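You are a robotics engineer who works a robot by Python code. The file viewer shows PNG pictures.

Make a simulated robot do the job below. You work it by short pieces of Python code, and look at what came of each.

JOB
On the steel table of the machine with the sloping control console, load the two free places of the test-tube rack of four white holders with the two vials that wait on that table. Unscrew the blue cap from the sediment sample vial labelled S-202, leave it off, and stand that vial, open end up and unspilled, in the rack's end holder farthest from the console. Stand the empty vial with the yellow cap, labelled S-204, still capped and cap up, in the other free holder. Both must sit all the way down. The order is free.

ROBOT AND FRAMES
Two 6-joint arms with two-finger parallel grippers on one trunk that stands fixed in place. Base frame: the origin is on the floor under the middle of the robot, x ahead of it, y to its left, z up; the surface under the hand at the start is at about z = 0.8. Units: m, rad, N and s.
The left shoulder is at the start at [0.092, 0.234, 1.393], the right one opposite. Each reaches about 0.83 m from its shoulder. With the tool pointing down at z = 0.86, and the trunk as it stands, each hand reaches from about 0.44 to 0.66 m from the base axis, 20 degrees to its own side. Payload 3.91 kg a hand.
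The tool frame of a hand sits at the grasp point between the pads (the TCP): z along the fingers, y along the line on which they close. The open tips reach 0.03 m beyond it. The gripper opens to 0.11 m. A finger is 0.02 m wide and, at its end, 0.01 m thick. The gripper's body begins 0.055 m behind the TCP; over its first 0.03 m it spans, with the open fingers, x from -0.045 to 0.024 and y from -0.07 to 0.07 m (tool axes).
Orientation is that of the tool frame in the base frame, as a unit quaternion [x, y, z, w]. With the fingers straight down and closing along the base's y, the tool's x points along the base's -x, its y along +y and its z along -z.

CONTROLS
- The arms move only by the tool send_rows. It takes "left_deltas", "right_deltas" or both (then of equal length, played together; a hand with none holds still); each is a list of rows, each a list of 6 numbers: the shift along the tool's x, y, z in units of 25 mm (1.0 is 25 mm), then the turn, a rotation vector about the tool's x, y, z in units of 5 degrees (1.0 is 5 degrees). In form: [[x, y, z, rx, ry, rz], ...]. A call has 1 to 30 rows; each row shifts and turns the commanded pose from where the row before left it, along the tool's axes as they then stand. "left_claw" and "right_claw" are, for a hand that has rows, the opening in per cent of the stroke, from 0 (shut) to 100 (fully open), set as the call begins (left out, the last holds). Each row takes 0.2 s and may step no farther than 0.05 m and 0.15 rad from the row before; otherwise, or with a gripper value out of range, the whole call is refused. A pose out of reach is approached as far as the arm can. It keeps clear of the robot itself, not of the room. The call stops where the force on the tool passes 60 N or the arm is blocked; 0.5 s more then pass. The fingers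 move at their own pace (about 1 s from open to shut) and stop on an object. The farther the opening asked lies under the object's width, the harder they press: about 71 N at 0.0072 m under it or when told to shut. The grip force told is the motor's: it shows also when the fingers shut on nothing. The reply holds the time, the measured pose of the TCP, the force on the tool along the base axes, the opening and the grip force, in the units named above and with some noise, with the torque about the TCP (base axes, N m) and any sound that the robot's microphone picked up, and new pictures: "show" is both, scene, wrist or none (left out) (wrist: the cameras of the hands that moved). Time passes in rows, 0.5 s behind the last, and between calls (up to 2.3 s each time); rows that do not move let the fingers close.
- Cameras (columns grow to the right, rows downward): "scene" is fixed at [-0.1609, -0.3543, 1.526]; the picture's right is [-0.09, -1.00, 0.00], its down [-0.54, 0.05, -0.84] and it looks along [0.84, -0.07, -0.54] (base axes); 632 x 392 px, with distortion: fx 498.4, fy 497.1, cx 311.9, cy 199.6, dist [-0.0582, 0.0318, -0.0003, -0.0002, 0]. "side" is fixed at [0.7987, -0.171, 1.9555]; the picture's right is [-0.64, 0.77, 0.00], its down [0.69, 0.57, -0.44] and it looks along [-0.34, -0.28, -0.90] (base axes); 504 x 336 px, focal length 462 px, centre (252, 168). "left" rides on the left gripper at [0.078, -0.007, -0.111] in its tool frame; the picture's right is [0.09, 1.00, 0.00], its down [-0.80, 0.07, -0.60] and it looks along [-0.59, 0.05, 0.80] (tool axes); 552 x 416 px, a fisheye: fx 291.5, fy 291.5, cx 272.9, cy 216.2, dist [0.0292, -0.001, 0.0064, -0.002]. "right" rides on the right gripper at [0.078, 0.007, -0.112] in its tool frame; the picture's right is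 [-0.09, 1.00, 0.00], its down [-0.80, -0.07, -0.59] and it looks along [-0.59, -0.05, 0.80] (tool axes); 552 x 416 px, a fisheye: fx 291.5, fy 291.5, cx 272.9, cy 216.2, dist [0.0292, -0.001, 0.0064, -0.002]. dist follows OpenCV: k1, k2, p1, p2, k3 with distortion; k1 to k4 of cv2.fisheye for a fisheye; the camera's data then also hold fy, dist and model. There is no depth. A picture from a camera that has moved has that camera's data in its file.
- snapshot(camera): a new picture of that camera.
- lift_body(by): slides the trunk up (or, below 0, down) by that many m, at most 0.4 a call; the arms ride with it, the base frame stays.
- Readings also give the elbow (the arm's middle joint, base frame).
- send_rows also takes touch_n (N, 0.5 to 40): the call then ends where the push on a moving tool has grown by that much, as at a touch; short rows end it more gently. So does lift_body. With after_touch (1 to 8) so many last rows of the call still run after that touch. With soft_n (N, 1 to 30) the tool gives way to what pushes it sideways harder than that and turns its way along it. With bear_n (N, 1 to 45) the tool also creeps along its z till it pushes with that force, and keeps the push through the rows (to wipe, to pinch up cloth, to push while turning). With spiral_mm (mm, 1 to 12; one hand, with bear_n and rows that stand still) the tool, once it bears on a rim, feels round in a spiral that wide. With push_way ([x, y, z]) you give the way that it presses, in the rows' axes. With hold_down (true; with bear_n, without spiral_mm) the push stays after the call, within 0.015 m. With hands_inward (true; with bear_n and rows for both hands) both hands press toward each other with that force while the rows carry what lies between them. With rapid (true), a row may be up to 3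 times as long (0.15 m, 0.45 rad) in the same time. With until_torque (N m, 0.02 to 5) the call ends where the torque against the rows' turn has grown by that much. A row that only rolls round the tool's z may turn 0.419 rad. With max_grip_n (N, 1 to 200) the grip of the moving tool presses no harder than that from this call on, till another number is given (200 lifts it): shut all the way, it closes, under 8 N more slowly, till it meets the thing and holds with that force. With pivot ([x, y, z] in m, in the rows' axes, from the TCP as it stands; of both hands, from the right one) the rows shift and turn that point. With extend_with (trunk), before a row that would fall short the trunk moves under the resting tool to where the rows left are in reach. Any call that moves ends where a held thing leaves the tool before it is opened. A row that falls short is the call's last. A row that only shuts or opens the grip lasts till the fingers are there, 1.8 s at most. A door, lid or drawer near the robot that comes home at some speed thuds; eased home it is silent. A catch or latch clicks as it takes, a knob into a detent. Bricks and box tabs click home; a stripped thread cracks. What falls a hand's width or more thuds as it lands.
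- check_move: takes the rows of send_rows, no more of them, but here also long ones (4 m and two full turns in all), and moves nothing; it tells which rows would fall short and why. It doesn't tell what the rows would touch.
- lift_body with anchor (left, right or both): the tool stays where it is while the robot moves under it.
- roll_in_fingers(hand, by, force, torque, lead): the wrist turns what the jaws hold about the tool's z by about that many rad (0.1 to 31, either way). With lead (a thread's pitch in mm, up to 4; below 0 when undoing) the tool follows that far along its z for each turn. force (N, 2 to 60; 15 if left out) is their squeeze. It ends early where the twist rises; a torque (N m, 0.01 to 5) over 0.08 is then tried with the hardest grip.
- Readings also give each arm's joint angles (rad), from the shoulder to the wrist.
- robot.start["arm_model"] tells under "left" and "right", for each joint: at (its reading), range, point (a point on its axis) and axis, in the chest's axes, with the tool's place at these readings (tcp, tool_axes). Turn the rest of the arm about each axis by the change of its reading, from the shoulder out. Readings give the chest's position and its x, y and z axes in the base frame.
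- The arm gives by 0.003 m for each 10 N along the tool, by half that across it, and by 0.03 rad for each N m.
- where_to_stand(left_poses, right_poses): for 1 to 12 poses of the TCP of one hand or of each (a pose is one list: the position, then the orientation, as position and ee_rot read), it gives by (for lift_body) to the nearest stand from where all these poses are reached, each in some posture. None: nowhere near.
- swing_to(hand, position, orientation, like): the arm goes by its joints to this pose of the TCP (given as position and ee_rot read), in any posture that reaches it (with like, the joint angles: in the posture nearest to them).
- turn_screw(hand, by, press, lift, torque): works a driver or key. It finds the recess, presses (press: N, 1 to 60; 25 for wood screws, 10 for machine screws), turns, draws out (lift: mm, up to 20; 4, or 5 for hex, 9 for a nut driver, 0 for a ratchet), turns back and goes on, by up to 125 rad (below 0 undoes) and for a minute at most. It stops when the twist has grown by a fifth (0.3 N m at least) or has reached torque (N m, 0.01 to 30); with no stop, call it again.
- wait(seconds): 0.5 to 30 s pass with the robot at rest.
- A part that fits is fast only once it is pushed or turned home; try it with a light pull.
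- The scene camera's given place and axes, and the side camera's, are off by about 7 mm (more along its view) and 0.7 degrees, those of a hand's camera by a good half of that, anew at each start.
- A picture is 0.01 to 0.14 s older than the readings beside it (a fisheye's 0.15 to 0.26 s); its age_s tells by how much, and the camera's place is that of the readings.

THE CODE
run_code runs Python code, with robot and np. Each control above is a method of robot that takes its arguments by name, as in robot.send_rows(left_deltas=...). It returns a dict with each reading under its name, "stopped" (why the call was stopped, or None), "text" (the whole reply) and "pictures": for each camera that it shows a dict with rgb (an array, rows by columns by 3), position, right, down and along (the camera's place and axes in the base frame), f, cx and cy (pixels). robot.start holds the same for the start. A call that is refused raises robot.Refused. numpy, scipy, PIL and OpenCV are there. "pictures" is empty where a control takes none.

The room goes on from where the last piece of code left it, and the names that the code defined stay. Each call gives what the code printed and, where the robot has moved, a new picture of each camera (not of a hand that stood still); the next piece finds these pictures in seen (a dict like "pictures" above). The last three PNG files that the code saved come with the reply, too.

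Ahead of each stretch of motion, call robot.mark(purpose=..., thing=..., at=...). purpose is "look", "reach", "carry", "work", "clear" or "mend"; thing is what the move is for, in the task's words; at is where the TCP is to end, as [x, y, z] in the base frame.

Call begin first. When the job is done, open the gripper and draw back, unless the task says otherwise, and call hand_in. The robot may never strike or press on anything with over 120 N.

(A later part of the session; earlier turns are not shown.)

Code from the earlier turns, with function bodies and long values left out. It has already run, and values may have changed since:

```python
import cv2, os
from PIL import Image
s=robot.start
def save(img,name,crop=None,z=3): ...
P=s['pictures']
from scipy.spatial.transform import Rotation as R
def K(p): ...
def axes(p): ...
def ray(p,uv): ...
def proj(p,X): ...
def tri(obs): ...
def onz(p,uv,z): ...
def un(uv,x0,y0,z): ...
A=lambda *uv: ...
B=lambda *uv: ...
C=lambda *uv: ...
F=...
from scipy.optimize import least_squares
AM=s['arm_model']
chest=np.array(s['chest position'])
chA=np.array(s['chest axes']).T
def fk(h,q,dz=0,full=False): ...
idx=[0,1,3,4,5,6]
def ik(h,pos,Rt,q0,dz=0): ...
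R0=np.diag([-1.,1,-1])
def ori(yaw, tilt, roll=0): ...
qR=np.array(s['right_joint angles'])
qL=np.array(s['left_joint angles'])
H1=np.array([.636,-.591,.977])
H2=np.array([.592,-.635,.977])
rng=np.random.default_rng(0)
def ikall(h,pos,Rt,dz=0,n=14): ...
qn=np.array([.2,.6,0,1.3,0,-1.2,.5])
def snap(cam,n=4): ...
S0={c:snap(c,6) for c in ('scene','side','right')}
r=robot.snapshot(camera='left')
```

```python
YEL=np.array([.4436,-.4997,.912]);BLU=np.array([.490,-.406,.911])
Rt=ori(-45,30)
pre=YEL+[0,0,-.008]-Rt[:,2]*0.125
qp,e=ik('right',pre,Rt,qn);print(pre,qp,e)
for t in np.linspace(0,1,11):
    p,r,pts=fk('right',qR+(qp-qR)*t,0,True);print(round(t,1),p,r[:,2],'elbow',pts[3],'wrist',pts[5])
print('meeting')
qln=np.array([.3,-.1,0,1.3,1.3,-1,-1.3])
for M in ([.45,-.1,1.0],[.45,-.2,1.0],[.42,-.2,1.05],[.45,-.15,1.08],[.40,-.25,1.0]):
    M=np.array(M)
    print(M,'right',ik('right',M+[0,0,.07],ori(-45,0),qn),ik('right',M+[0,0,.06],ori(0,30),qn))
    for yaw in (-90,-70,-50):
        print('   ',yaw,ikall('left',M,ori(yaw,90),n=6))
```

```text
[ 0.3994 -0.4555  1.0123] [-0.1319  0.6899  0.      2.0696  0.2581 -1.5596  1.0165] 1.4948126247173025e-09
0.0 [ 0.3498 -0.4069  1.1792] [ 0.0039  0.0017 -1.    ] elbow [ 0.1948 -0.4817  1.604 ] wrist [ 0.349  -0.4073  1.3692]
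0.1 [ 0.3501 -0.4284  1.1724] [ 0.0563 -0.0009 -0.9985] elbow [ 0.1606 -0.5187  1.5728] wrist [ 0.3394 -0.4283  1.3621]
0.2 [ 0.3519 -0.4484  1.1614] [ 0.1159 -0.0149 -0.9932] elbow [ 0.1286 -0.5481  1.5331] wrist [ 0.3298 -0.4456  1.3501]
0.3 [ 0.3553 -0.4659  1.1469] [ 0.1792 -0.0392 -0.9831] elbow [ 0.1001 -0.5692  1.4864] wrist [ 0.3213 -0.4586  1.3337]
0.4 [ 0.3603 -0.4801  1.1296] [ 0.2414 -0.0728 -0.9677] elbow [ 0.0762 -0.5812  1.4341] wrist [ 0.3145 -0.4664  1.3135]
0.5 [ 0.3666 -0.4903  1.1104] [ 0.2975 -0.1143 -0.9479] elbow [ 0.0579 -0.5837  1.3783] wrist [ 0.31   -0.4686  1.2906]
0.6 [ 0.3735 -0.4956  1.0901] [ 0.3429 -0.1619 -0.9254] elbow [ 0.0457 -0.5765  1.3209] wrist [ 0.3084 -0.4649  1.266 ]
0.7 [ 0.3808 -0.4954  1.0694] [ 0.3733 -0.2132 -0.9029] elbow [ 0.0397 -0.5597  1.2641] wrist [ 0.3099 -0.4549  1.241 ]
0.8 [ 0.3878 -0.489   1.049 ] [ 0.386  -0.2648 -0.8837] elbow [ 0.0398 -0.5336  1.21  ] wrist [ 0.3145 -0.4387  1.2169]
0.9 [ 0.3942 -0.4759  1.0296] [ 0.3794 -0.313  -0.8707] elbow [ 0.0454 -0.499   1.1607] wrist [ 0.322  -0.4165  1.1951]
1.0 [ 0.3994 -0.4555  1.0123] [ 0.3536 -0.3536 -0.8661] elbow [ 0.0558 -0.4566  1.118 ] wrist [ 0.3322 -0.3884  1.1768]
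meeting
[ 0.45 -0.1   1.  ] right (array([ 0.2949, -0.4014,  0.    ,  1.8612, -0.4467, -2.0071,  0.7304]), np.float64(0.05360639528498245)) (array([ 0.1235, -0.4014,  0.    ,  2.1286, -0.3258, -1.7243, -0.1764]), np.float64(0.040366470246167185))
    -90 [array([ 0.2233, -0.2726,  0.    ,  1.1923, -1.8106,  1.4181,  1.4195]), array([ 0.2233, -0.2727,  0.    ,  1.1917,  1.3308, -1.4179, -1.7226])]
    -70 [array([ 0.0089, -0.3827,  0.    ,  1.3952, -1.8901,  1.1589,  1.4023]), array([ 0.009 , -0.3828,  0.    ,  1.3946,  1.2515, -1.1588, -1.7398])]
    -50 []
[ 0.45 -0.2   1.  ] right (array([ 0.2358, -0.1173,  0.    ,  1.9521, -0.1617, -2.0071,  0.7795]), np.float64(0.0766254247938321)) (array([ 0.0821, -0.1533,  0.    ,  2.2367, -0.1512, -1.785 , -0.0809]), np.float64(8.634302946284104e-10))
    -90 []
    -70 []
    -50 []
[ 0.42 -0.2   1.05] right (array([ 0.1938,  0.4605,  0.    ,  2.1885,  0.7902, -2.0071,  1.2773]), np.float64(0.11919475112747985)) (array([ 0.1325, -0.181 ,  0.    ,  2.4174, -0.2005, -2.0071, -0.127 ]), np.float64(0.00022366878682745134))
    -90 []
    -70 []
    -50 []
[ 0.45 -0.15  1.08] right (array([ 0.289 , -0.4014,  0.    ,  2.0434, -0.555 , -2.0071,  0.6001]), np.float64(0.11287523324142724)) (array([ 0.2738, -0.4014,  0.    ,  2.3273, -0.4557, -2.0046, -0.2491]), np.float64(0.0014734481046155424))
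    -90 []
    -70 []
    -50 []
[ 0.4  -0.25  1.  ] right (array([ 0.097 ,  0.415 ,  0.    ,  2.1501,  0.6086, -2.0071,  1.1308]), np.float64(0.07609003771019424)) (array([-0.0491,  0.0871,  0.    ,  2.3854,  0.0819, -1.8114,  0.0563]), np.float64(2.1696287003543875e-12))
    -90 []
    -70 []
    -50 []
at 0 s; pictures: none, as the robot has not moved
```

```python
def margin(h,q):
    rg=np.array(AM[h]['range'])[idx];x=q[idx];return min((x-rg[:,0]).min(),(rg[:,1]-x).min())
res=[]
for x in (.46,.5,.54,.58):
  for y in (-.14,-.1,-.06):
    for z in (.86,.9,.94,.98):
        M=np.array([x,y,z])
        q1,e1=ik('right',M+[0,0,.07],ori(0,0),qn);q1b,e1b=ik('right',M+[0,0,.11],ori(0,0),qn);q2,e2=ik('right',M+[0,0,.06],ori(0,30),qn)
        if max(e1,e1b,e2)>1e-4: continue
        for yaw in (-90,-75,-60,-45):
          for tl in (90,75):
            q3,e3=ik('left',M,ori(yaw,tl),qln)
            if e3<1e-4: res.append((min(margin('right',q1),margin('right',q1b),margin('right',q2),margin('left',q3)),M,yaw,tl,q1,q3))
res.sort(key=lambda a:-a[0])
for a in res[:25]: print(round(a[0],2),*a[1:])
```

```text
0.12 [ 0.58 -0.1   0.86] -45 75 [ 0.6298 -0.1419  0.      1.0448 -0.0708 -1.6536  0.2216] [ 0.5133 -0.2839  0.      0.3898  2.0915 -0.503  -2.5293]
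0.1 [ 0.58 -0.1   0.9 ] -60 75 [ 0.6409 -0.1453  0.      1.1642 -0.0725 -1.7833  0.2176] [ 0.4843 -0.2403  0.      0.6356  1.486  -0.7075 -1.9597]
0.1 [ 0.58 -0.1   0.9 ] -45 90 [ 0.6409 -0.1453  0.      1.1642 -0.0725 -1.7833  0.2176] [ 0.5375 -0.2738  0.      0.3092  2.3725 -0.7771 -2.771 ]
0.1 [ 0.54 -0.14  0.86] -60 75 [ 0.4727 -0.1098  0.      1.3018 -0.0736 -1.7595  0.1476] [ 0.545  -0.2982  0.      0.325   1.8104 -0.6613 -2.3759]
0.08 [ 0.54 -0.1   0.86] -60 75 [ 0.4946 -0.1907  0.      1.2543 -0.1425 -1.7357  0.1824] [ 0.4204 -0.2495  0.      0.5636  1.6053 -0.7138 -2.1568]
0.08 [ 0.58 -0.14  0.9 ] -60 75 [ 0.6148 -0.0686  0.      1.2136 -0.0134 -1.8067  0.1785] [ 0.5807 -0.2908  0.      0.4513  1.6256 -0.638  -2.1192]
0.08 [ 0.58 -0.1   0.9 ] -45 75 [ 0.6409 -0.1453  0.      1.1642 -0.0725 -1.7833  0.2176] [ 0.3553 -0.3232  0.      0.7869  1.4942 -0.4566 -1.9626]
0.07 [ 0.54 -0.1   0.86] -45 75 [ 0.4946 -0.1907  0.      1.2543 -0.1425 -1.7357  0.1824] [ 0.2916 -0.3271  0.      0.7061  1.7298 -0.4831 -2.258 ]
0.07 [ 0.58 -0.06  0.86] -60 75 [ 0.6684 -0.2081  0.      0.969  -0.1148 -1.6177  0.2741] [ 0.6107 -0.1573  0.      0.2712  1.8397 -0.7819 -2.3213]
0.07 [ 0.58 -0.06  0.86] -45 75 [ 0.6684 -0.2081  0.      0.969  -0.1148 -1.6177  0.2741] [ 0.4103 -0.2329  0.      0.5885  1.8457 -0.5242 -2.271 ]
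0.06 [ 0.5  -0.14  0.86] -75 75 [ 0.3526 -0.1561  0.      1.4741 -0.1364 -1.8162  0.1047] [ 0.5033 -0.2725  0.      0.4139  1.505  -0.8817 -2.1921]
0.06 [ 0.5  -0.14  0.86] -60 75 [ 0.3526 -0.1561  0.      1.4741 -0.1364 -1.8162  0.1047] [ 0.3031 -0.3429  0.      0.6766  1.4851 -0.6737 -2.1354]
0.04 [ 0.58 -0.06  0.9 ] -75 75 [ 0.6752 -0.2156  0.      1.0948 -0.1208 -1.7495  0.2649] [ 0.6518 -0.1152  0.      0.3821  1.5541 -1.0059 -2.0718]
0.04 [ 0.58 -0.06  0.9 ] -60 75 [ 0.6752 -0.2156  0.      1.0948 -0.1208 -1.7495  0.2649] [ 0.4277 -0.1824  0.      0.747   1.4445 -0.7742 -1.8797]
0.04 [ 0.58 -0.06  0.9 ] -45 90 [ 0.6752 -0.2156  0.      1.0948 -0.1208 -1.7495  0.2649] [ 0.4168 -0.2234  0.      0.5422  2.1919 -0.7469 -2.5656]
0.04 [ 0.58 -0.06  0.9 ] -45 75 [ 0.6752 -0.2156  0.      1.0948 -0.1208 -1.7495  0.2649] [ 0.3032 -0.2659  0.      0.8953  1.4127 -0.5221 -1.8423]
0.03 [ 0.58 -0.14  0.9 ] -45 75 [ 0.6148 -0.0686  0.      1.2136 -0.0134 -1.8067  0.1785] [ 0.4361 -0.372   0.      0.6304  1.6997 -0.392  -2.1849]
0.03 [ 0.54 -0.14  0.86] -45 75 [ 0.4727 -0.1098  0.      1.3018 -0.0736 -1.7595  0.1476] [ 0.3872 -0.3741  0.      0.5227  1.9869 -0.4457 -2.5261]
0.03 [ 0.46 -0.14  0.86] -90 75 [ 0.2349 -0.2097  0.      1.6248 -0.2058 -1.8511  0.0478] [ 0.5409 -0.2568  0.      0.3581  1.3678 -1.0923 -2.1914]
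0.03 [ 0.46 -0.14  0.86] -75 75 [ 0.2349 -0.2097  0.      1.6248 -0.2058 -1.8511  0.0478] [ 0.2885 -0.3149  0.      0.7197  1.2973 -0.926  -2.0448]
0.03 [ 0.46 -0.14  0.86] -60 90 [ 0.2349 -0.2097  0.      1.6248 -0.2058 -1.8511  0.0478] [ 0.3181 -0.3198  0.      0.4273  1.9851 -0.927  -2.6397]
0.03 [ 0.54 -0.1   0.9 ] -75 75 [ 0.5152 -0.1976  0.      1.3614 -0.1487 -1.8615  0.1742] [ 0.4757 -0.2102  0.      0.6617  1.3649 -0.9723 -1.9254]
0.03 [ 0.54 -0.1   0.9 ] -60 90 [ 0.5152 -0.1976  0.      1.3614 -0.1487 -1.8615  0.1742] [ 0.4335 -0.2372  0.      0.5079  1.9318 -0.9027 -2.4064]
0.03 [ 0.54 -0.1   0.9 ] -60 75 [ 0.5152 -0.1976  0.      1.3614 -0.1487 -1.8615  0.1742] [ 0.3074 -0.2844  0.      0.8795  1.2996 -0.7505 -1.8349]
0.03 [ 0.54 -0.1   0.9 ] -45 90 [ 0.5152 -0.1976  0.      1.3614 -0.1487 -1.8615  0.1742] [ 0.2944 -0.3159  0.      0.6692  2.095  -0.701  -2.5733]
at 0 s; pictures: none, as the robot has not moved
```

```python
last=s
def pose(h,r=None):
    r=r or last
    return np.array(r[h+'_position'],float),R.from_quat(r[h+'_ee_rot']).as_matrix()
def quat(Rm): return R.from_matrix(Rm).as_quat().tolist()
robot.mark(purpose='reach',thing='empty vial with the yellow cap, S-204',at=(YEL+[0,0,-.008]-Rt[:,2]*.015).tolist())
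last=robot.swing_to(hand='right',position=pre.tolist(),orientation=quat(Rt),like=qp.tolist())
print(last['text'])
S1={c:snap(c,4) for c in ('scene','side','right')}
save(S1['right']['rgb'],'a.png',None,2.6)
```

```text
time: 4.5
left_position: [0.6398, 0.2346, 0.9695]
left_ee_rot: [-0.002, 1.0, 0.001, -0.001]
left_ft_force: [0.0, -0.2, 0.0]
left_torque: [-0.02, 0.01, -0.02]
left_width: 0.11
left_grip_force: 0.1
left_joint angles: [0.764, 0.145, 0.0, 0.918, 0.175, -1.663, 0.091]
left_elbow: [0.3484, 0.2574, 1.1545]
right_position: [0.3994, -0.4548, 1.013]
right_ee_rot: [0.368, 0.893, -0.098, 0.239]
right_ft_force: [0.2, 0.7, 0.0]
right_torque: [-0.01, 0.0, -0.01]
right_width: 0.11
right_grip_force: 0.1
right_joint angles: [-0.145, 0.693, 0.0, 2.087, 0.26, -1.557, 1.023]
right_elbow: [0.0529, -0.4575, 1.1198]
trunk travel left (down, up): [-0.883, 0.057]
chest position: [0.0048, -0.0014, 1.3875]
chest axes: [[1.0, 0.0, -0.0035], [0.0, 1.0, 0.0011], [0.0035, -0.0011, 1.0]]
at 5 s; pictures: scene, right, side, a.png
```

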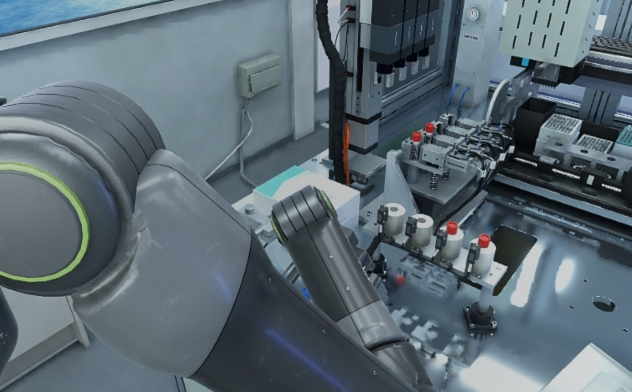

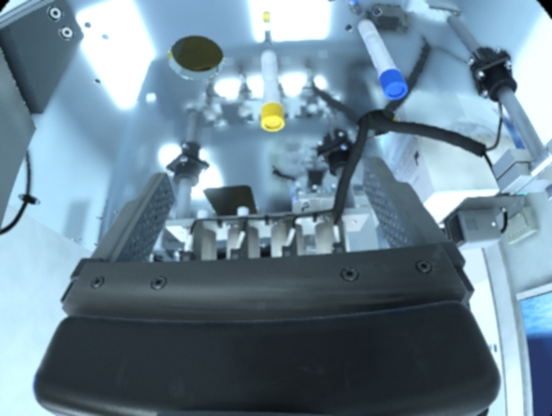

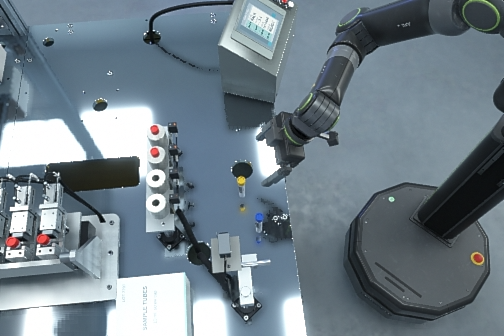

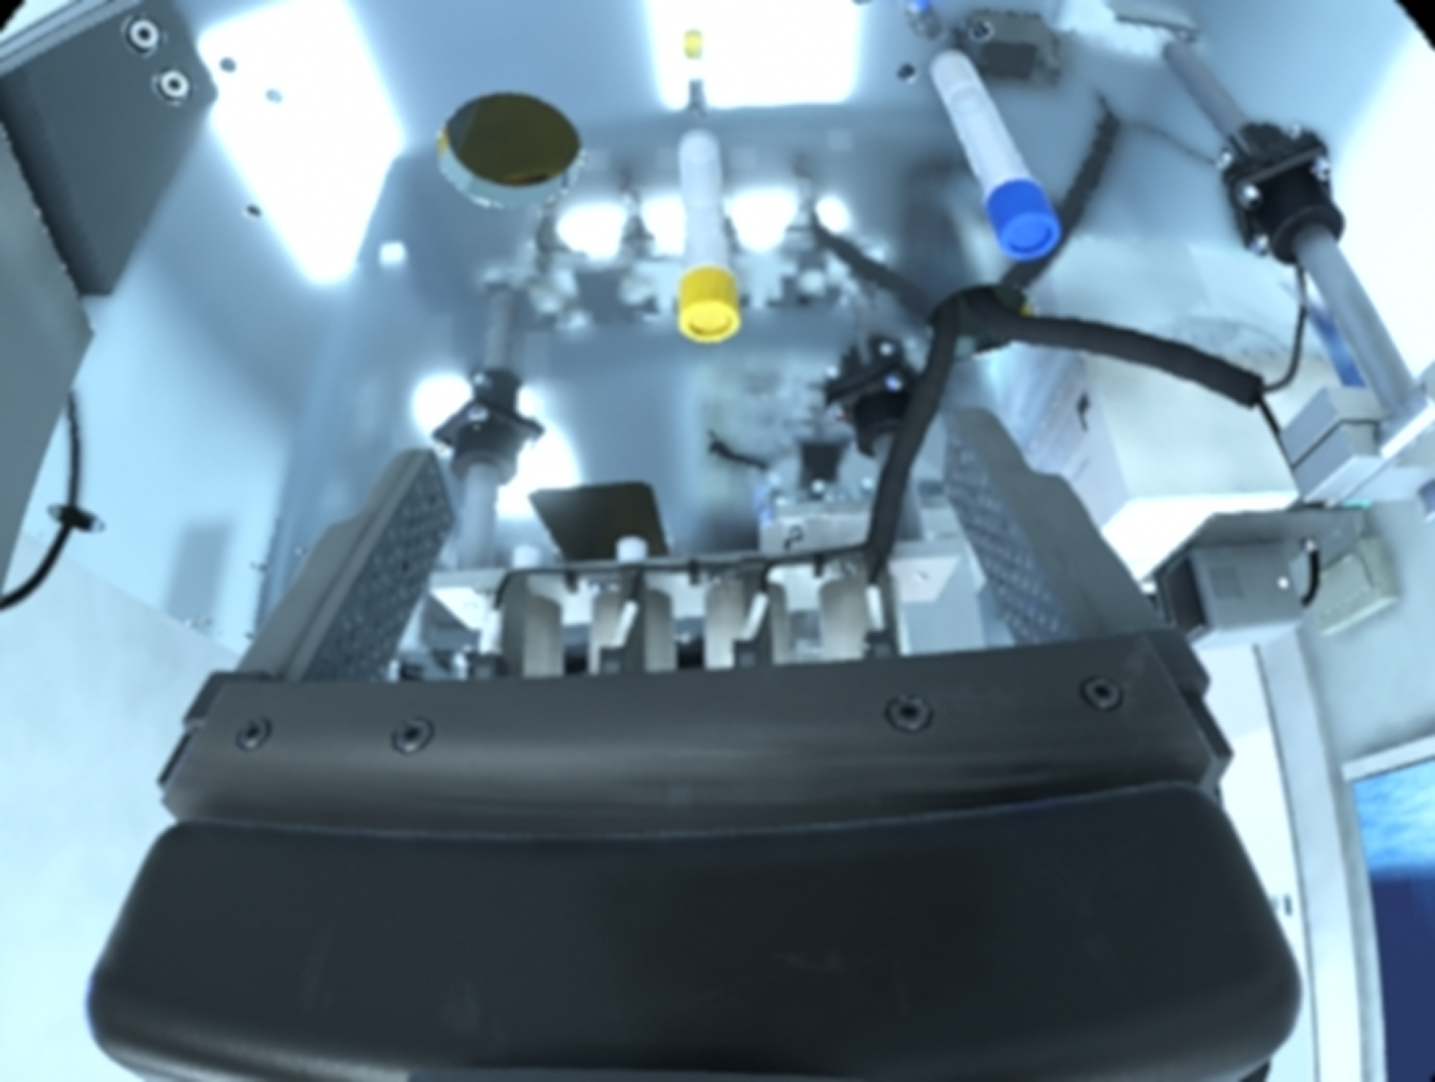

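```python
save(S1['right']['rgb'],'a.png',(235,0,425,140),7)
save(S1['right']['rgb'],'b.png',(70,150,270,300),7)
save(S1['right']['rgb'],'c.png',(270,145,470,295),7)
p,Rr=pose('right')
for y in (-.055,.055):
    for x in (.01,-.01):
        print(x,y,proj(S1['right'],p+Rr@[x,y,.03]))
print(proj(S1['right'],[YEL,BLU,YEL-[0,0,.1],BLU-[0,0,.1]]))
print((S1['right']['position']-p)@Rr, Rr.T@axes(S1['right']))
print(last['right_position'],last['right_ee_rot'],S1['right']['position'],seen['right']['position'])
```

```text
0.01 -0.055 [[175.598  171.4656]]
-0.01 -0.055 [[184.2304 200.8651]]
0.01 0.055 [[372.8249 155.4765]]
-0.01 0.055 [[369.8752 186.6369]]
[[273.153  130.8207]
 [398.2361  96.5953]
 [268.5232  59.7092]
 [366.425   29.1047]]
[ 0.0779  0.0058 -0.1118] [[-0.0894 -0.8017 -0.591 ]
 [ 0.9961 -0.0733 -0.0513]
 [-0.0022 -0.5932  0.805 ]]
[0.3994, -0.4548, 1.013] [0.368, 0.893, -0.098, 0.239] [ 0.3159 -0.3638  1.071 ] [ 0.3159 -0.3638  1.071 ]
at 5 s; pictures: a.png, b.png, c.png
```

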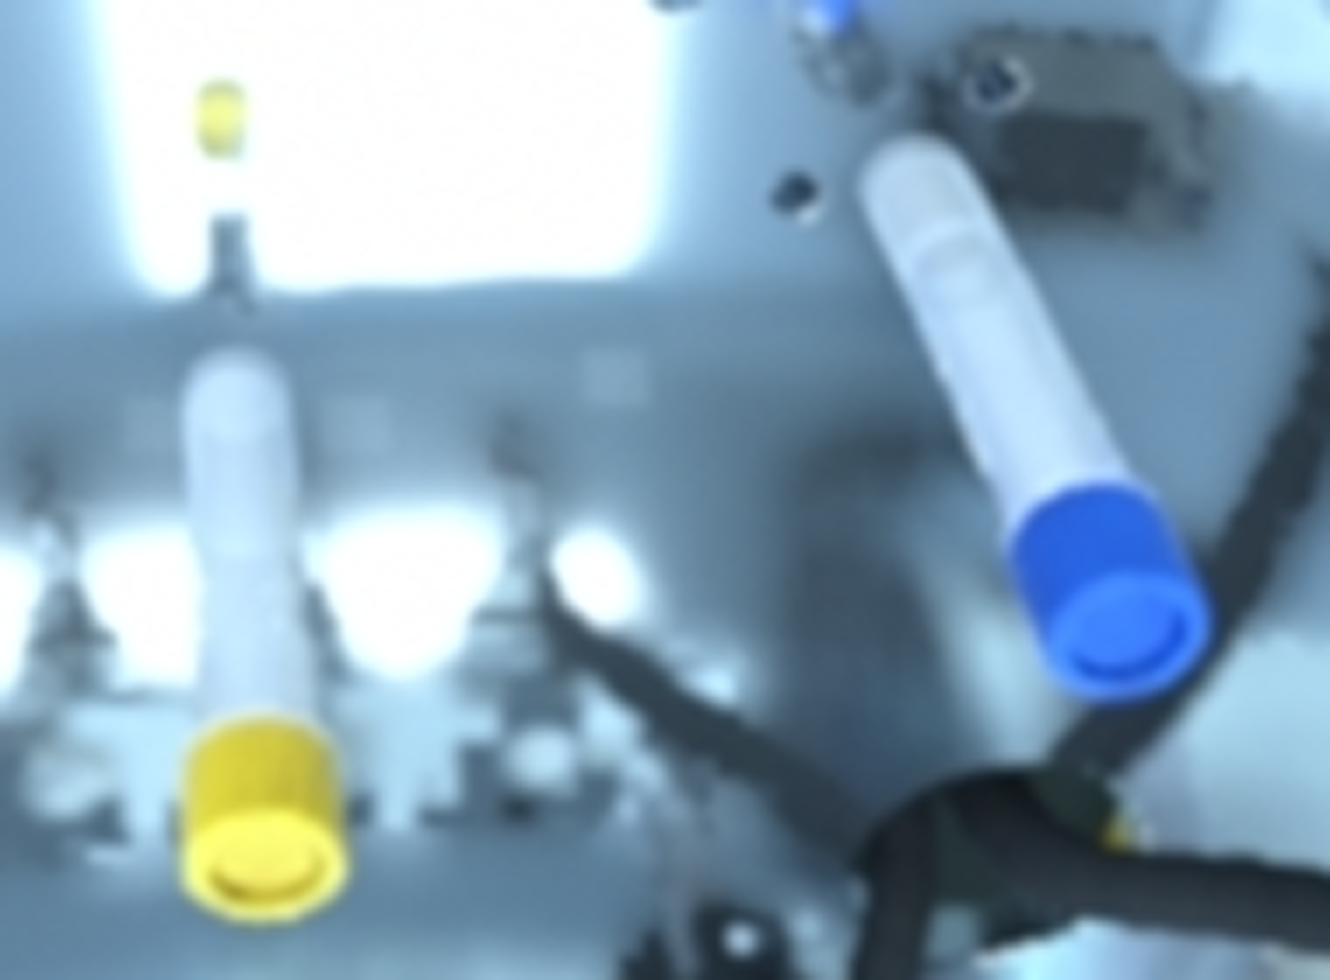

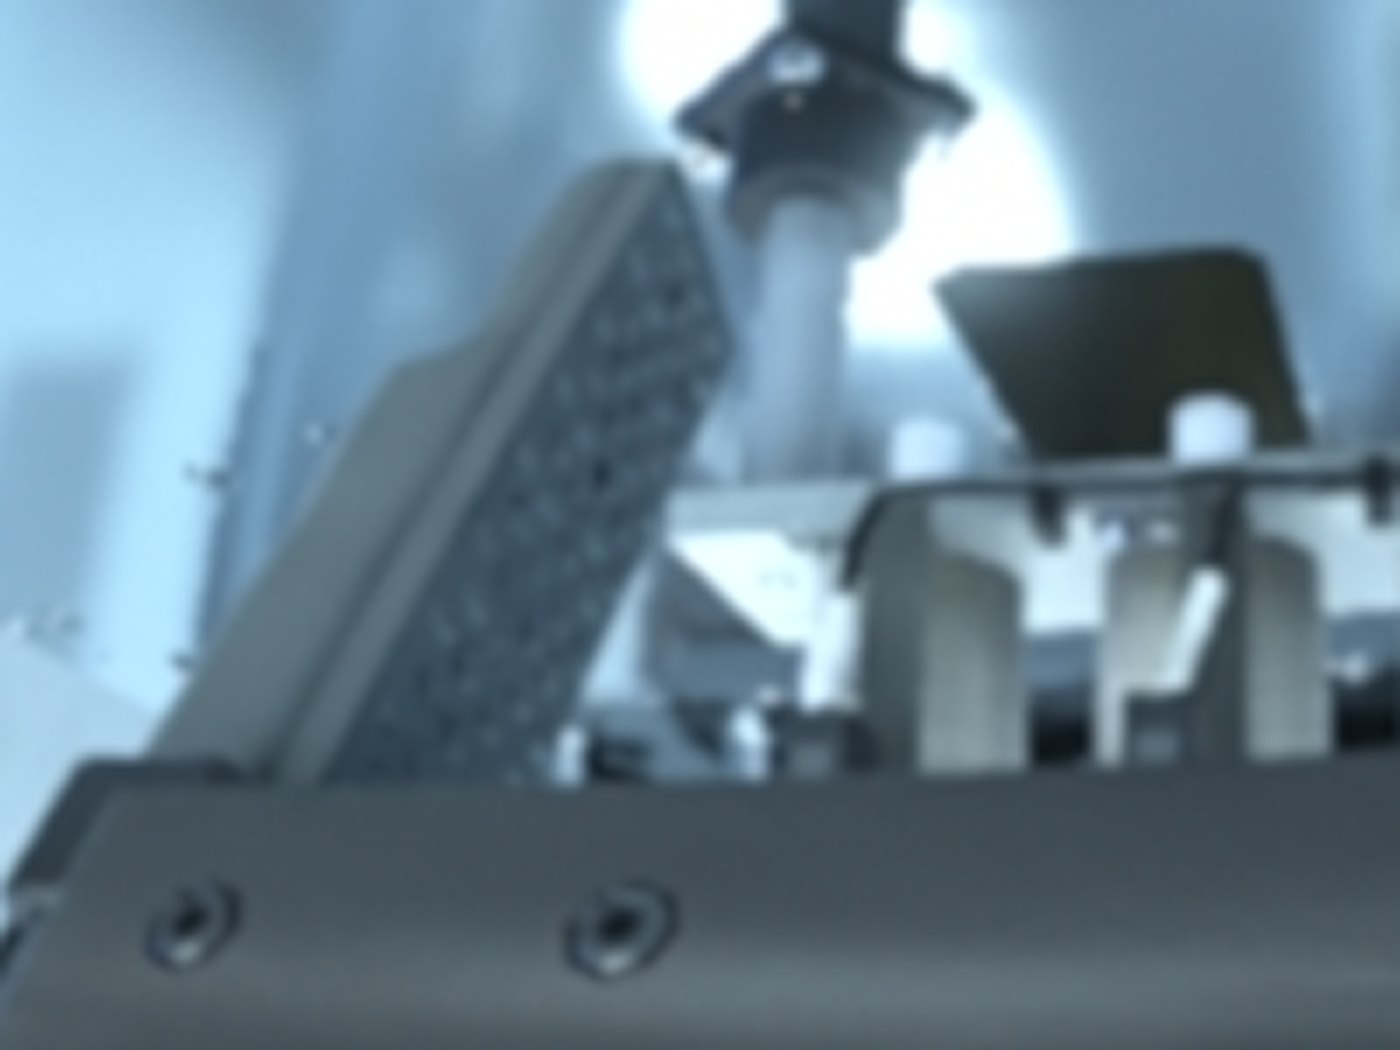

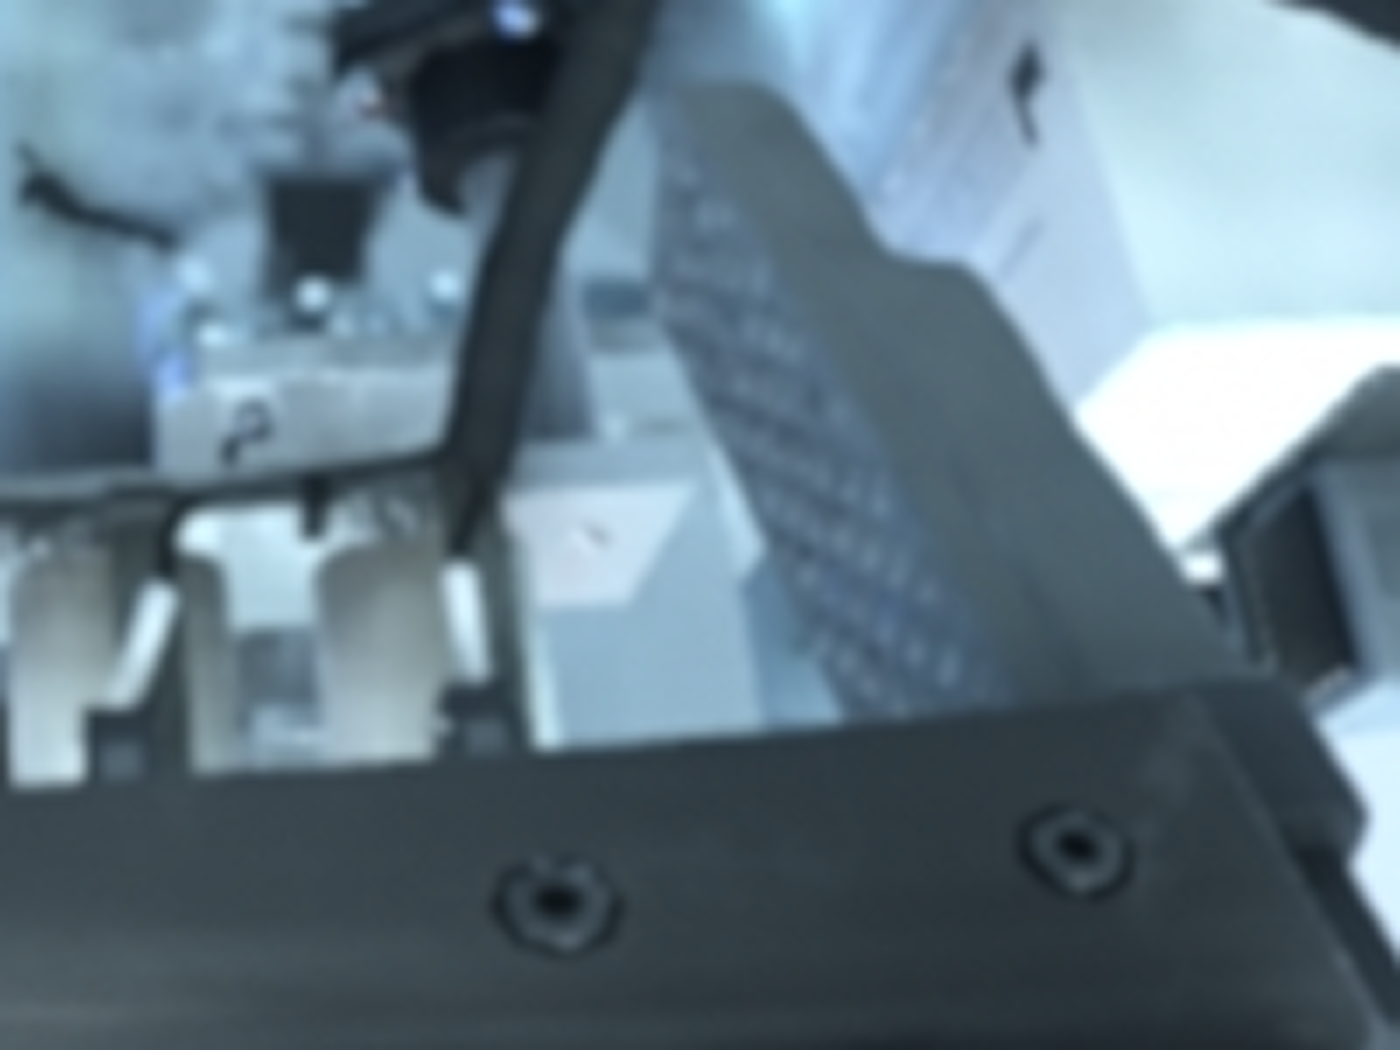

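```python
TC={}
for h in ('right','left'):
    p,Rr=pose(h,s);TC[h]=((P[h]['position']-p)@Rr, Rr.T@axes(P[h]));print(h,TC[h])
def ortho(M):
    u,_,v=np.linalg.svd(M);return u@v
TC['right']=(np.array([.078,.0067,-.1116]),ortho(np.array([[-.089,-.802,-.591],[.996,-.072,-.053],[0,-.593,.805]])))
TC['left']=(np.array([.078,-.0067,-.1114]),ortho(np.array([[.089,-.802,-.591],[.996,.072,.053],[0,-.593,.805]])))
def toolcam(h):
    p=dict(P[h]);p['position']=TC[h][0];p['right'],p['down'],p['along']=TC[h][1].T;return p
def corr(p,c):
    Rm=ortho(axes(p));q=dict(p);q['position']=p['position']+Rm@c[:3]
    q['right'],q['down'],q['along']=(Rm@R.from_rotvec(c[3:]).as_matrix()).T;return q
OBS=[] # name, camname, pic, uv, sigma
def add(n,cam,p,uv,sg=.5): OBS.append((n,cam,p,np.array(uv,float),sg))
cn={id(P[c]):c for c in P}
for k in ('blue top','yel top','hole1','hole2','red3','red4','table hole','screw1','screw2','post top'):
    for p,uv in F[k]: add(k,cn[id(p)],p,uv,.6)
add('yel top','right',S1['right'],un((265,864),235,0,7));add('blue top','right',S1['right'],un((1126,636),235,0,7))
add('table hole','right',S1['right'],un((511,149),0,0,2.6),1.2)
add('s3','right',S1['right'],un((143,34),0,0,2.6));add('s4','right',S1['right'],un((173,85),0,0,2.6))
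add('s3','side',*B(811,132),.7);add('s4','side',*B(767,133),.7)
add('th1','right',S1['right'],un((797,195),235,0,7));add('th2','right',S1['right'],un((997,80),235,0,7))
add('th1','scene',P['scene'],un((370,658),285,278,12));add('th2','scene',P['scene'],un((160,648),285,278,12))
add('th1','right',*C(884,353),.7);add('th2','right',*C(958,354),.7)
FING=[(np.array([.01,-.055,.03]),un((672,160),70,150,7)),(np.array([-.01,-.055,.03]),un((737,350),70,150,7)),
      (np.array([.01,.055,.03]),un((655,85),270,145,7)),(np.array([-.01,.055,.03]),un((645,295),270,145,7))]
SYM=[(un((191,921),70,150,7),un((1076,848),270,145,7)),(un((620,927),70,150,7),un((557,902),270,145,7))]
cams=['scene','side','right']
def bundle(verbose=True):
    names=sorted({o[0] for o in OBS});X0=[tri([(o[2],o[3]) for o in OBS if o[0]==n])[0] for n in names]
    def f(x,rep=False):
        cc={c:x[6*i:6*i+6] for i,c in enumerate(cams)};fe=x[18:21];X=x[21:].reshape(-1,3);r=[]
        for n,c,p,uv,sg in OBS:
            e=proj(corr(p,cc[c]),X[names.index(n)])[0]-uv;r+=list(e/sg)
            if rep and np.abs(e).max()>1: print('  res',n,c,e)
        tc=corr(toolcam('right'),cc['right'])
        for Xt,uv in FING:
            e=proj(tc,Xt+np.sign(Xt)*fe)[0]-uv;r+=list(e/1.)
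            if rep and np.abs(e).max()>1: print('  fing',e)
        for a,b in SYM:
            pts=[]
            for uv in (a,b):
                o,d=ray(tc,uv);pts.append(o+d*(.024-o[0])/d[0])
            r+=[(pts[0][1]+pts[1][1])/.002,(pts[0][2]-pts[1][2])/.0005]
            if rep: print('  sym',pts)
        for c in cams:
            k=.55 if c=='right' else 1
            r+=list(cc[c][:3]/(np.array([.004,.004,.006])*k))+list(cc[c][3:]/(.008*k))
        r+=list(fe/.001)
        return np.array(r)
    sol=least_squares(f,np.r_[np.zeros(21),np.ravel(X0)],x_scale=.01)
    if verbose: f(sol.x,True)
    sd=np.sqrt(np.diag(np.linalg.inv(sol.jac.T@sol.jac)))
    global CC,PT
    CC={c:sol.x[6*i:6*i+6] for i,c in enumerate(cams)};PT=dict(zip(names,sol.x[21:].reshape(-1,3)))
    print('cost',sol.cost,CC,sol.x[18:21])
    for n,d in zip(names,sd[21:].reshape(-1,3)): print(n,PT[n],d)
bundle()
```

```text
right (array([ 0.079 ,  0.007 , -0.1111]), array([[-0.0879, -0.802 , -0.5909],
       [ 0.9961, -0.0709, -0.0519],
       [-0.0003, -0.5932,  0.8051]]))
left (array([ 0.0786, -0.0051, -0.1111]), array([[ 0.0863, -0.8014, -0.5919],
       [ 0.9963,  0.0695,  0.0511],
       [ 0.0001, -0.5941,  0.8044]]))
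  sym [array([ 0.024 , -0.045 , -0.0646]), array([ 0.024 ,  0.0459, -0.0647])]
  sym [array([ 0.024 , -0.0244, -0.0647]), array([ 0.024 ,  0.0254, -0.0646])]
cost 15.462358276058117 {'scene': array([-0.0004,  0.0017, -0.0018, -0.0036,  0.0016,  0.0081]), 'side': array([ 0.0003, -0.0001,  0.0062, -0.0075,  0.001 ,  0.0064]), 'right': array([ 0.0038, -0.0007, -0.0016, -0.0088,  0.0074, -0.0068])} [-0.0004  0.0005 -0.0007]
blue top [ 0.4945 -0.4028  0.903 ] [0.0015 0.001  0.0016]
hole1 [ 0.6393 -0.5904  0.9689] [0.0021 0.0019 0.0022]
hole2 [ 0.5951 -0.634   0.9693] [0.002  0.002  0.0022]
post top [ 0.6619 -0.3035  0.9782] [0.0022 0.0016 0.0022]
red3 [ 0.5517 -0.6769  0.9878] [0.002  0.0022 0.0022]
red4 [ 0.5068 -0.7216  0.9872] [0.0017 0.0023 0.002 ]
s3 [ 0.2289 -0.5692  0.8   ] [0.0023 0.0046 0.0061]
s4 [ 0.2473 -0.5873  0.8009] [0.0017 0.0044 0.0053]
screw1 [ 0.4425 -0.39    0.7996] [0.0015 0.0013 0.0026]
screw2 [ 0.4241 -0.3724  0.8005] [0.0015 0.0013 0.0026]
table hole [ 0.389  -0.5477  0.8012] [0.0011 0.0016 0.0024]
th1 [ 0.4886 -0.4183  0.7968] [0.0027 0.0014 0.0042]
th2 [ 0.4911 -0.3841  0.7995] [0.0031 0.0012 0.0046]
yel top [ 0.4478 -0.4973  0.9039] [0.0011 0.0013 0.0015]
at 5 s; pictures: none, as the robot has not moved
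```

```python
from scipy.spatial.transform import Slerp
def tool_from_cam(h,p):
    Rr=ortho(axes(p))@TC[h][1].T;return p['position']-Rr@TC[h][0],Rr
def rows_for(p0,R0_,poses):
    rows=[];p,Rr=p0,R0_
    for pn,Rn in poses:
        rows.append(list(Rr.T@(pn-p)/.025)+list(np.degrees(R.from_matrix(Rr.T@Rn).as_rotvec())/5));p,Rr=pn,Rn
    return [[float(v) for v in r] for r in rows]
def path(p0,R0_,wps,step=.03,astep=.1,n=None,rnd=0):
    # wps: list of (pos,R); eased, corners rounded over rnd metres
    ps=np.array([p0]+[w[0] for w in wps],float);Rs=R.from_matrix([R0_]+[w[1] for w in wps])
    L=[max(np.linalg.norm(ps[i+1]-ps[i]),(Rs[i].inv()*Rs[i+1]).magnitude()*step/astep,1e-5) for i in range(len(wps))]
    u=np.r_[0,np.cumsum(L)];n=n or max(2,int(np.ceil(u[-1]/step*1.3)))
    t=np.arange(1,n+1)/n;t=t-.3*np.sin(2*np.pi*t)/(2*np.pi)*(1 if n>2 else 0)-.3*np.sin(4*np.pi*t)/(4*np.pi)*(1 if n>5 else 0)
    sl=Slerp(u,Rs);out=[]
    for x in np.clip(t*u[-1],0,u[-1]):
        w=min(rnd,x,u[-1]-x);xs=x+np.linspace(-w,w,9)
        out.append((np.array([np.interp(xs,u,ps[:,k]).mean() for k in range(3)]),sl(x).as_matrix()))
    return out
def brief(h='right'):
    print('t',last['time'],'stopped',last['stopped'],h,last[h+'_position'],last[h+'_ee_rot'],'F',last[h+'_ft_force'],'T',last[h+'_torque'],'w',last[h+'_width'],'g',last[h+'_grip_force'],last[h+'_joint angles'])
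    for l in last['text'].split('\n'):
        if not l.startswith(('time','left_','right_','trunk','chest')): print('  >',l)
def cur(h):
    return tool_from_cam(h,robot.snapshot(camera=h)['pictures'][h])
def go(h,wps,claw=None,step=.03,astep=.1,n=None,rnd=0,check=False,**kw):
    p0,r0=cur(h);rows=rows_for(p0,r0,path(p0,r0,wps,step,astep,n,rnd))
    if check: print(len(rows),robot.check_move(**{h+'_deltas':rows})['text']);return
    a={h+'_deltas':rows}
    if claw is not None: a[h+'_claw']=claw
    global last
    last=robot.send_rows(**a,**kw);brief(h)
    p1,r1=cur(h);print('  err mm',(p1-wps[-1][0])*1000,'deg',np.degrees(R.from_matrix(r1@wps[-1][1].T).as_rotvec()))
print(cur('right'),cur('right')[0],pose('right'))
YC=PT['yel top']-[0,0,.008]
go('right',[(YC-Rt[:,2]*.055,Rt)],claw=40,step=.02)
S2={'right':snap('right',4)}
save(S2['right']['rgb'],'a.png',(190,20,360,220),6)
save(S2['right']['rgb'],'b.png',None,2.6)
print(proj(corr(S2['right'],CC['right']),[PT['yel top'],PT['blue top']]))
```

```text
(array([ 0.3989, -0.4552,  1.0132]), array([[-0.6145,  0.7037,  0.3566],
       [ 0.6107,  0.7105, -0.3497],
       [-0.4994,  0.0029, -0.8664]])) [ 0.3989 -0.4552  1.0132] (array([ 0.3994, -0.4548,  1.013 ]), array([[-0.6148,  0.7044,  0.3549],
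       [ 0.6106,  0.7098, -0.3511],
       [-0.4992,  0.0009, -0.8665]]))
t 6.1 stopped None right [0.4297, -0.4779, 0.9423] [0.372, 0.892, -0.099, 0.236] F [0.4, 0.3, 0.0] T [0.01, -0.04, -0.04] w 0.0436 g 0.0 [-0.091, 0.583, 0.0, 1.794, 0.176, -1.342, 0.918]
  > right joints allow a turn about the tool's z of: [2.094, -3.84]
  err mm [-0.2813 -1.1891 -1.4871] deg [ 0.0646  0.1876 -0.2485]
[[267.9714 170.2053]
 [440.9487 128.917 ]]
at 6 s; pictures: scene, right, side, a.png, b.png
```

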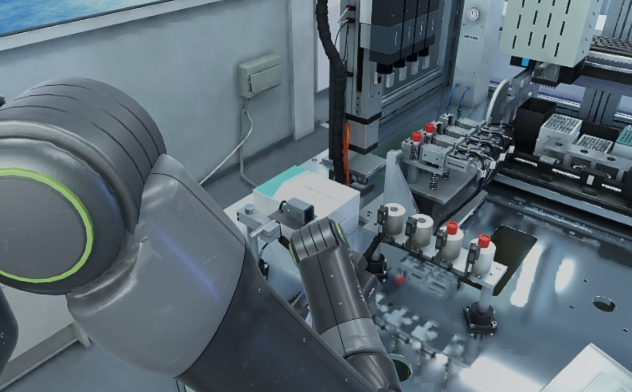

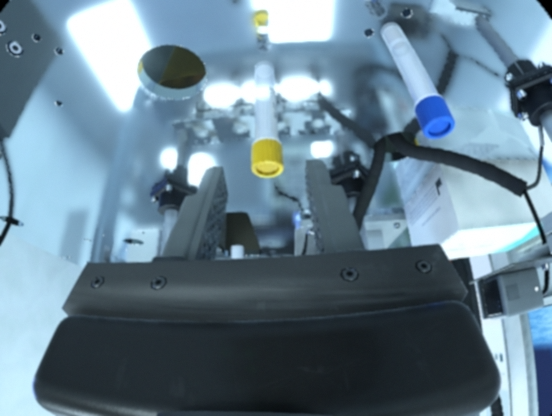

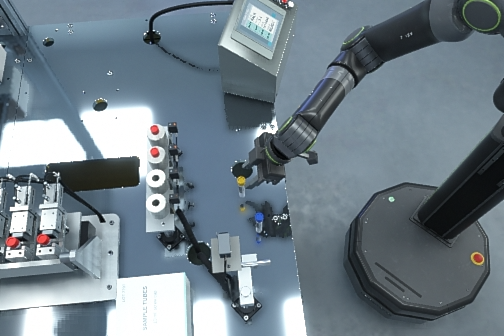

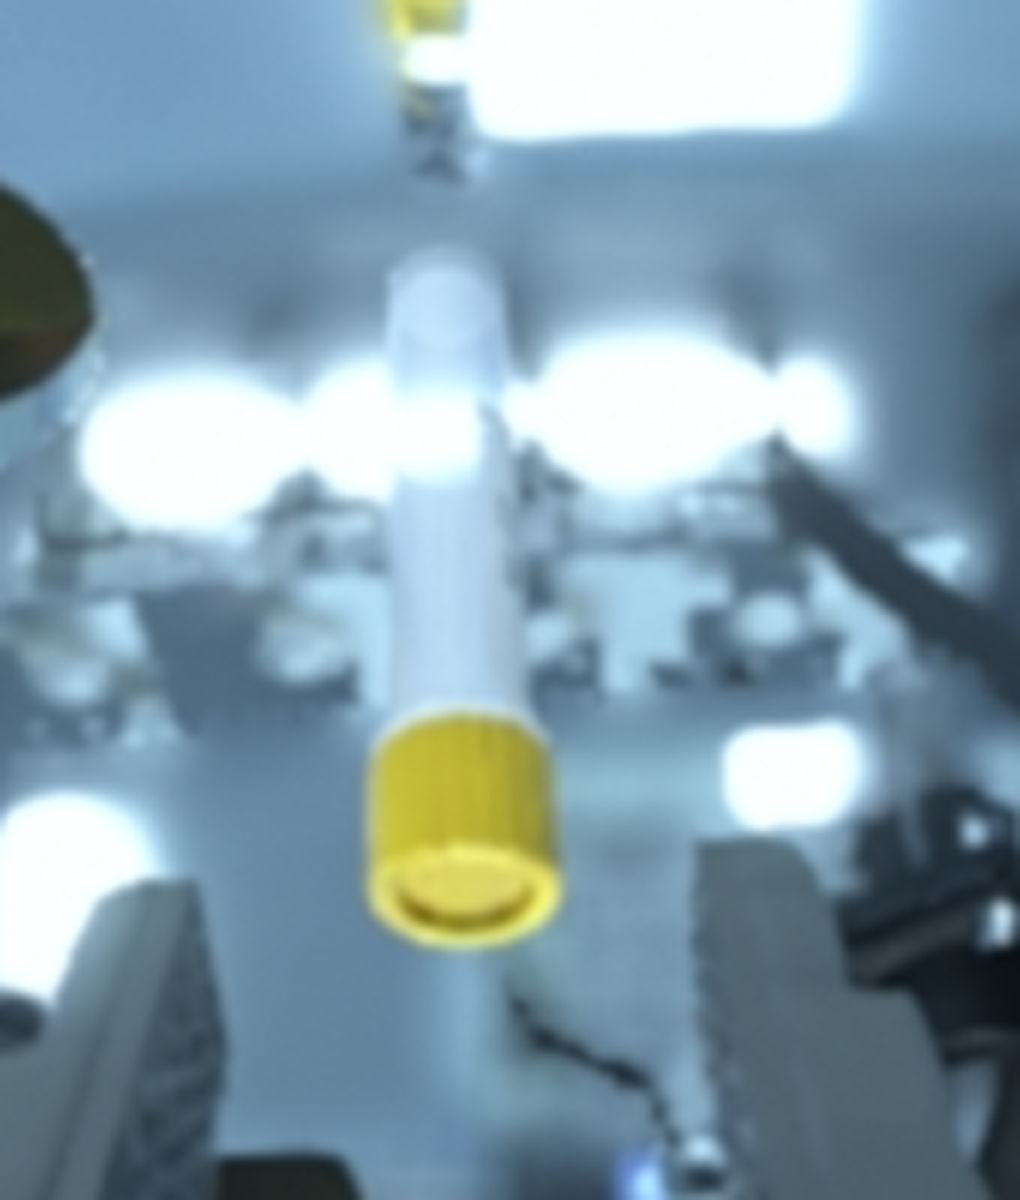

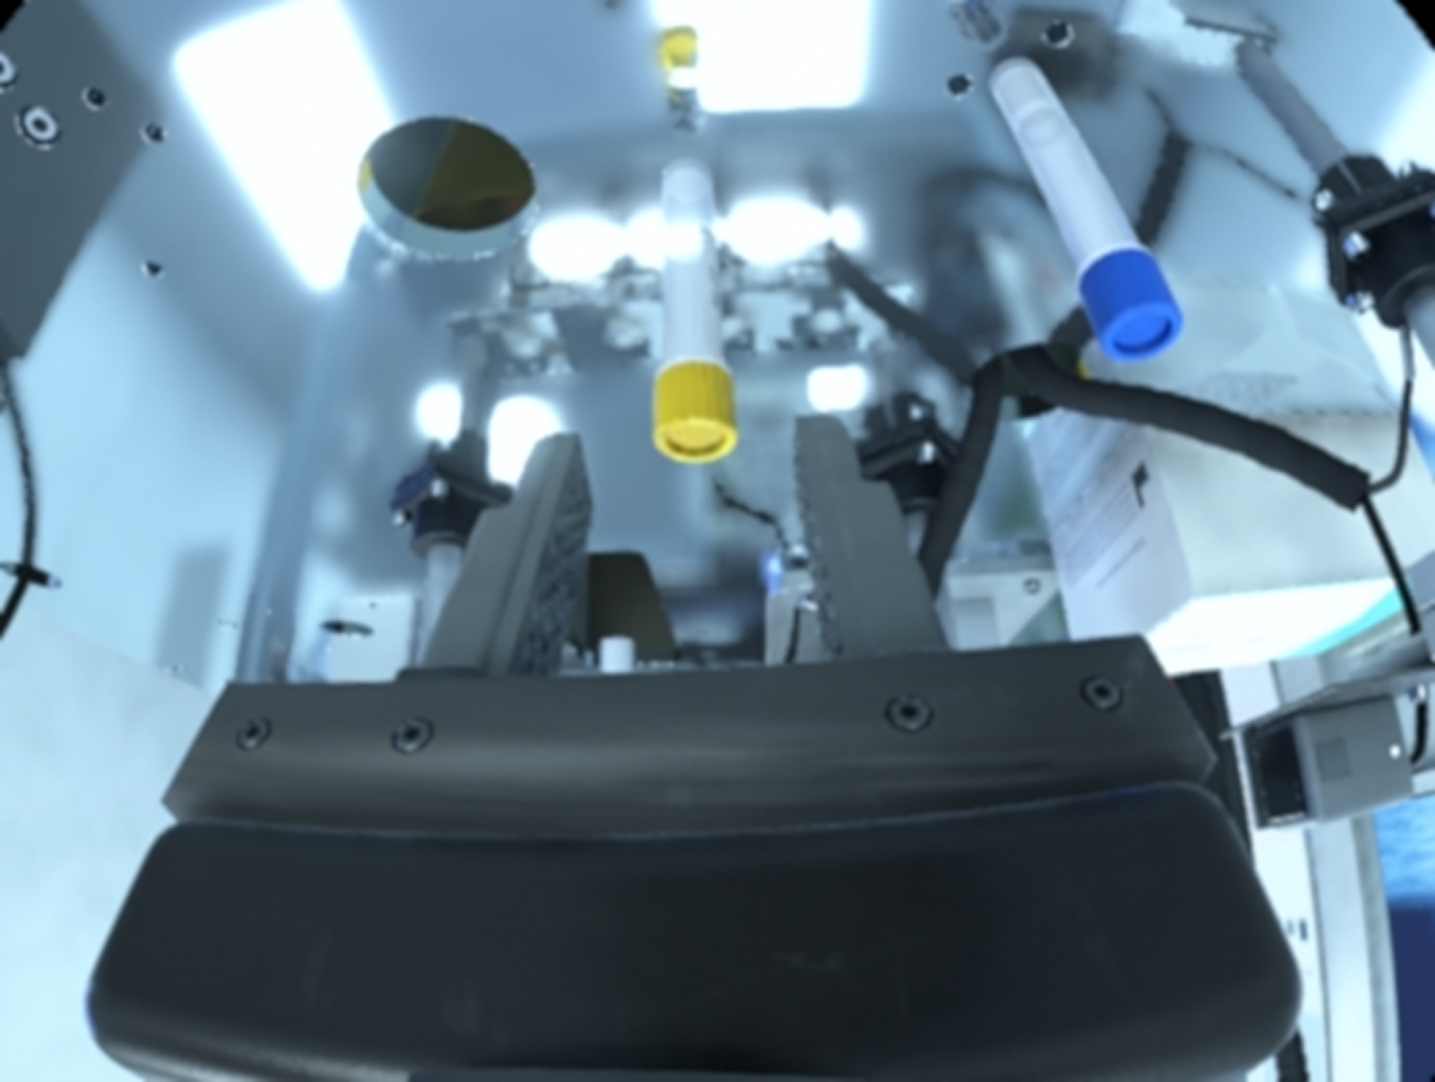

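```python
p2=S2['right']
add('yel top','right',p2,un((465,895),190,20,6),.4);add('blue top','right',p2,un((1140,331),0,0,2.6))
add('table hole','right',p2,un((448,187),0,0,2.6),1.5);add('s4','right',p2,un((40,124),0,0,2.6))
add('th1','right',p2,un((959,84),0,0,2.6));add('th2','right',p2,un((1058,34),0,0,2.6))
for n,a,b in (('th3',(228,65),(96,97)),('th4',(274,96),(154,132)),('th5',(253,211),(153,268))):
    add(n,'right',S1['right'],un(a,0,0,2.6));add(n,'right',p2,un(b,0,0,2.6))
add('th4','side',*B(741,202),.7);add('th3','side',*B(773,181),.7)
FING+=[(np.array([.01,-.022,.03]),un((192,880),190,20,6)),(np.array([-.01,-.022,.03]),un((229,1060),190,20,6)),(np.array([.01,.022,.03]),un((696,843),190,20,6))]
bundle()
def circ(c,r,ax=np.array([0,0,1.]),n=48):
    u=np.cross(ax,[1,.1,0]);u/=np.linalg.norm(u);v=np.cross(ax,u);a=np.linspace(0,2*np.pi,n)
    return np.array(c)+r*(np.outer(np.cos(a),u)+np.outer(np.sin(a),v))
def over(p,curves,name,crop,z):
    x0,y0,x1,y1=crop;im=cv2.resize(p['rgb'][y0:y1,x0:x1],None,fx=z,fy=z,interpolation=cv2.INTER_CUBIC)
    for c in curves:
        for uv in (proj(p,c)-[x0,y0]+.5)*z-.5: cv2.circle(im,(int(round(uv[0])),int(round(uv[1]))),1,(255,0,0),-1)
    Image.fromarray(im).save(name)
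def vial(t,ax=np.array([0,0,1.])): return [circ(t,.0095,ax),circ(t-ax*.0165,.0095,ax),circ(t-ax*.05,.0075,ax),circ(t-ax*.1,.0075,ax)]
over(corr(p2,CC['right']),vial(PT['yel top'])+vial(PT['blue top']),'a.png',(230,10,470,190),6)
```

```text
res blue top right [0.0736 1.0315]
  fing [1.2964 0.3654]
  sym [array([ 0.024 , -0.0452, -0.0652]), array([ 0.024 ,  0.0464, -0.065 ])]
  sym [array([ 0.024 , -0.0245, -0.0652]), array([ 0.024 ,  0.0257, -0.0651])]
cost 25.06995756213022 {'scene': array([-0.    ,  0.0012, -0.0063, -0.0044,  0.002 ,  0.0077]), 'side': array([ 0.0001,  0.0015,  0.0005, -0.006 , -0.0003,  0.0034]), 'right': array([ 0.0041, -0.0005, -0.0025, -0.0079,  0.0054, -0.0079])} [-0.0003  0.0008 -0.0009]
blue top [ 0.4962 -0.4035  0.9001] [0.0012 0.0008 0.0011]
hole1 [ 0.6416 -0.5925  0.9669] [0.0018 0.0017 0.0021]
hole2 [ 0.5972 -0.6366  0.9673] [0.0018 0.0017 0.0021]
post top [ 0.6635 -0.3034  0.9766] [0.002  0.0015 0.0021]
red3 [ 0.5536 -0.6799  0.9858] [0.0018 0.0018 0.0021]
red4 [ 0.5083 -0.7252  0.9853] [0.0016 0.0019 0.0019]
s3 [ 0.2252 -0.5742  0.7932] [0.002  0.0042 0.0055]
s4 [ 0.2436 -0.594   0.7924] [0.0012 0.0025 0.0027]
screw1 [ 0.4426 -0.3909  0.797 ] [0.0014 0.0011 0.0023]
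screw2 [ 0.4241 -0.3731  0.7979] [0.0013 0.0011 0.0024]
table hole [ 0.389  -0.5497  0.7979] [0.0009 0.0013 0.0019]
th1 [ 0.4905 -0.4191  0.7918] [0.0025 0.0011 0.0037]
th2 [ 0.4932 -0.3845  0.7953] [0.0026 0.0009 0.0037]
th3 [ 0.2652 -0.5714  0.7952] [0.001  0.0024 0.0027]
th4 [ 0.2885 -0.5763  0.7964] [0.0008 0.0025 0.0027]
th5 [ 0.298  -0.6458  0.7952] [0.0009 0.0044 0.0037]
yel top [ 0.4485 -0.4989  0.9017] [0.0008 0.001  0.001 ]
at 6 s; pictures: a.png
```

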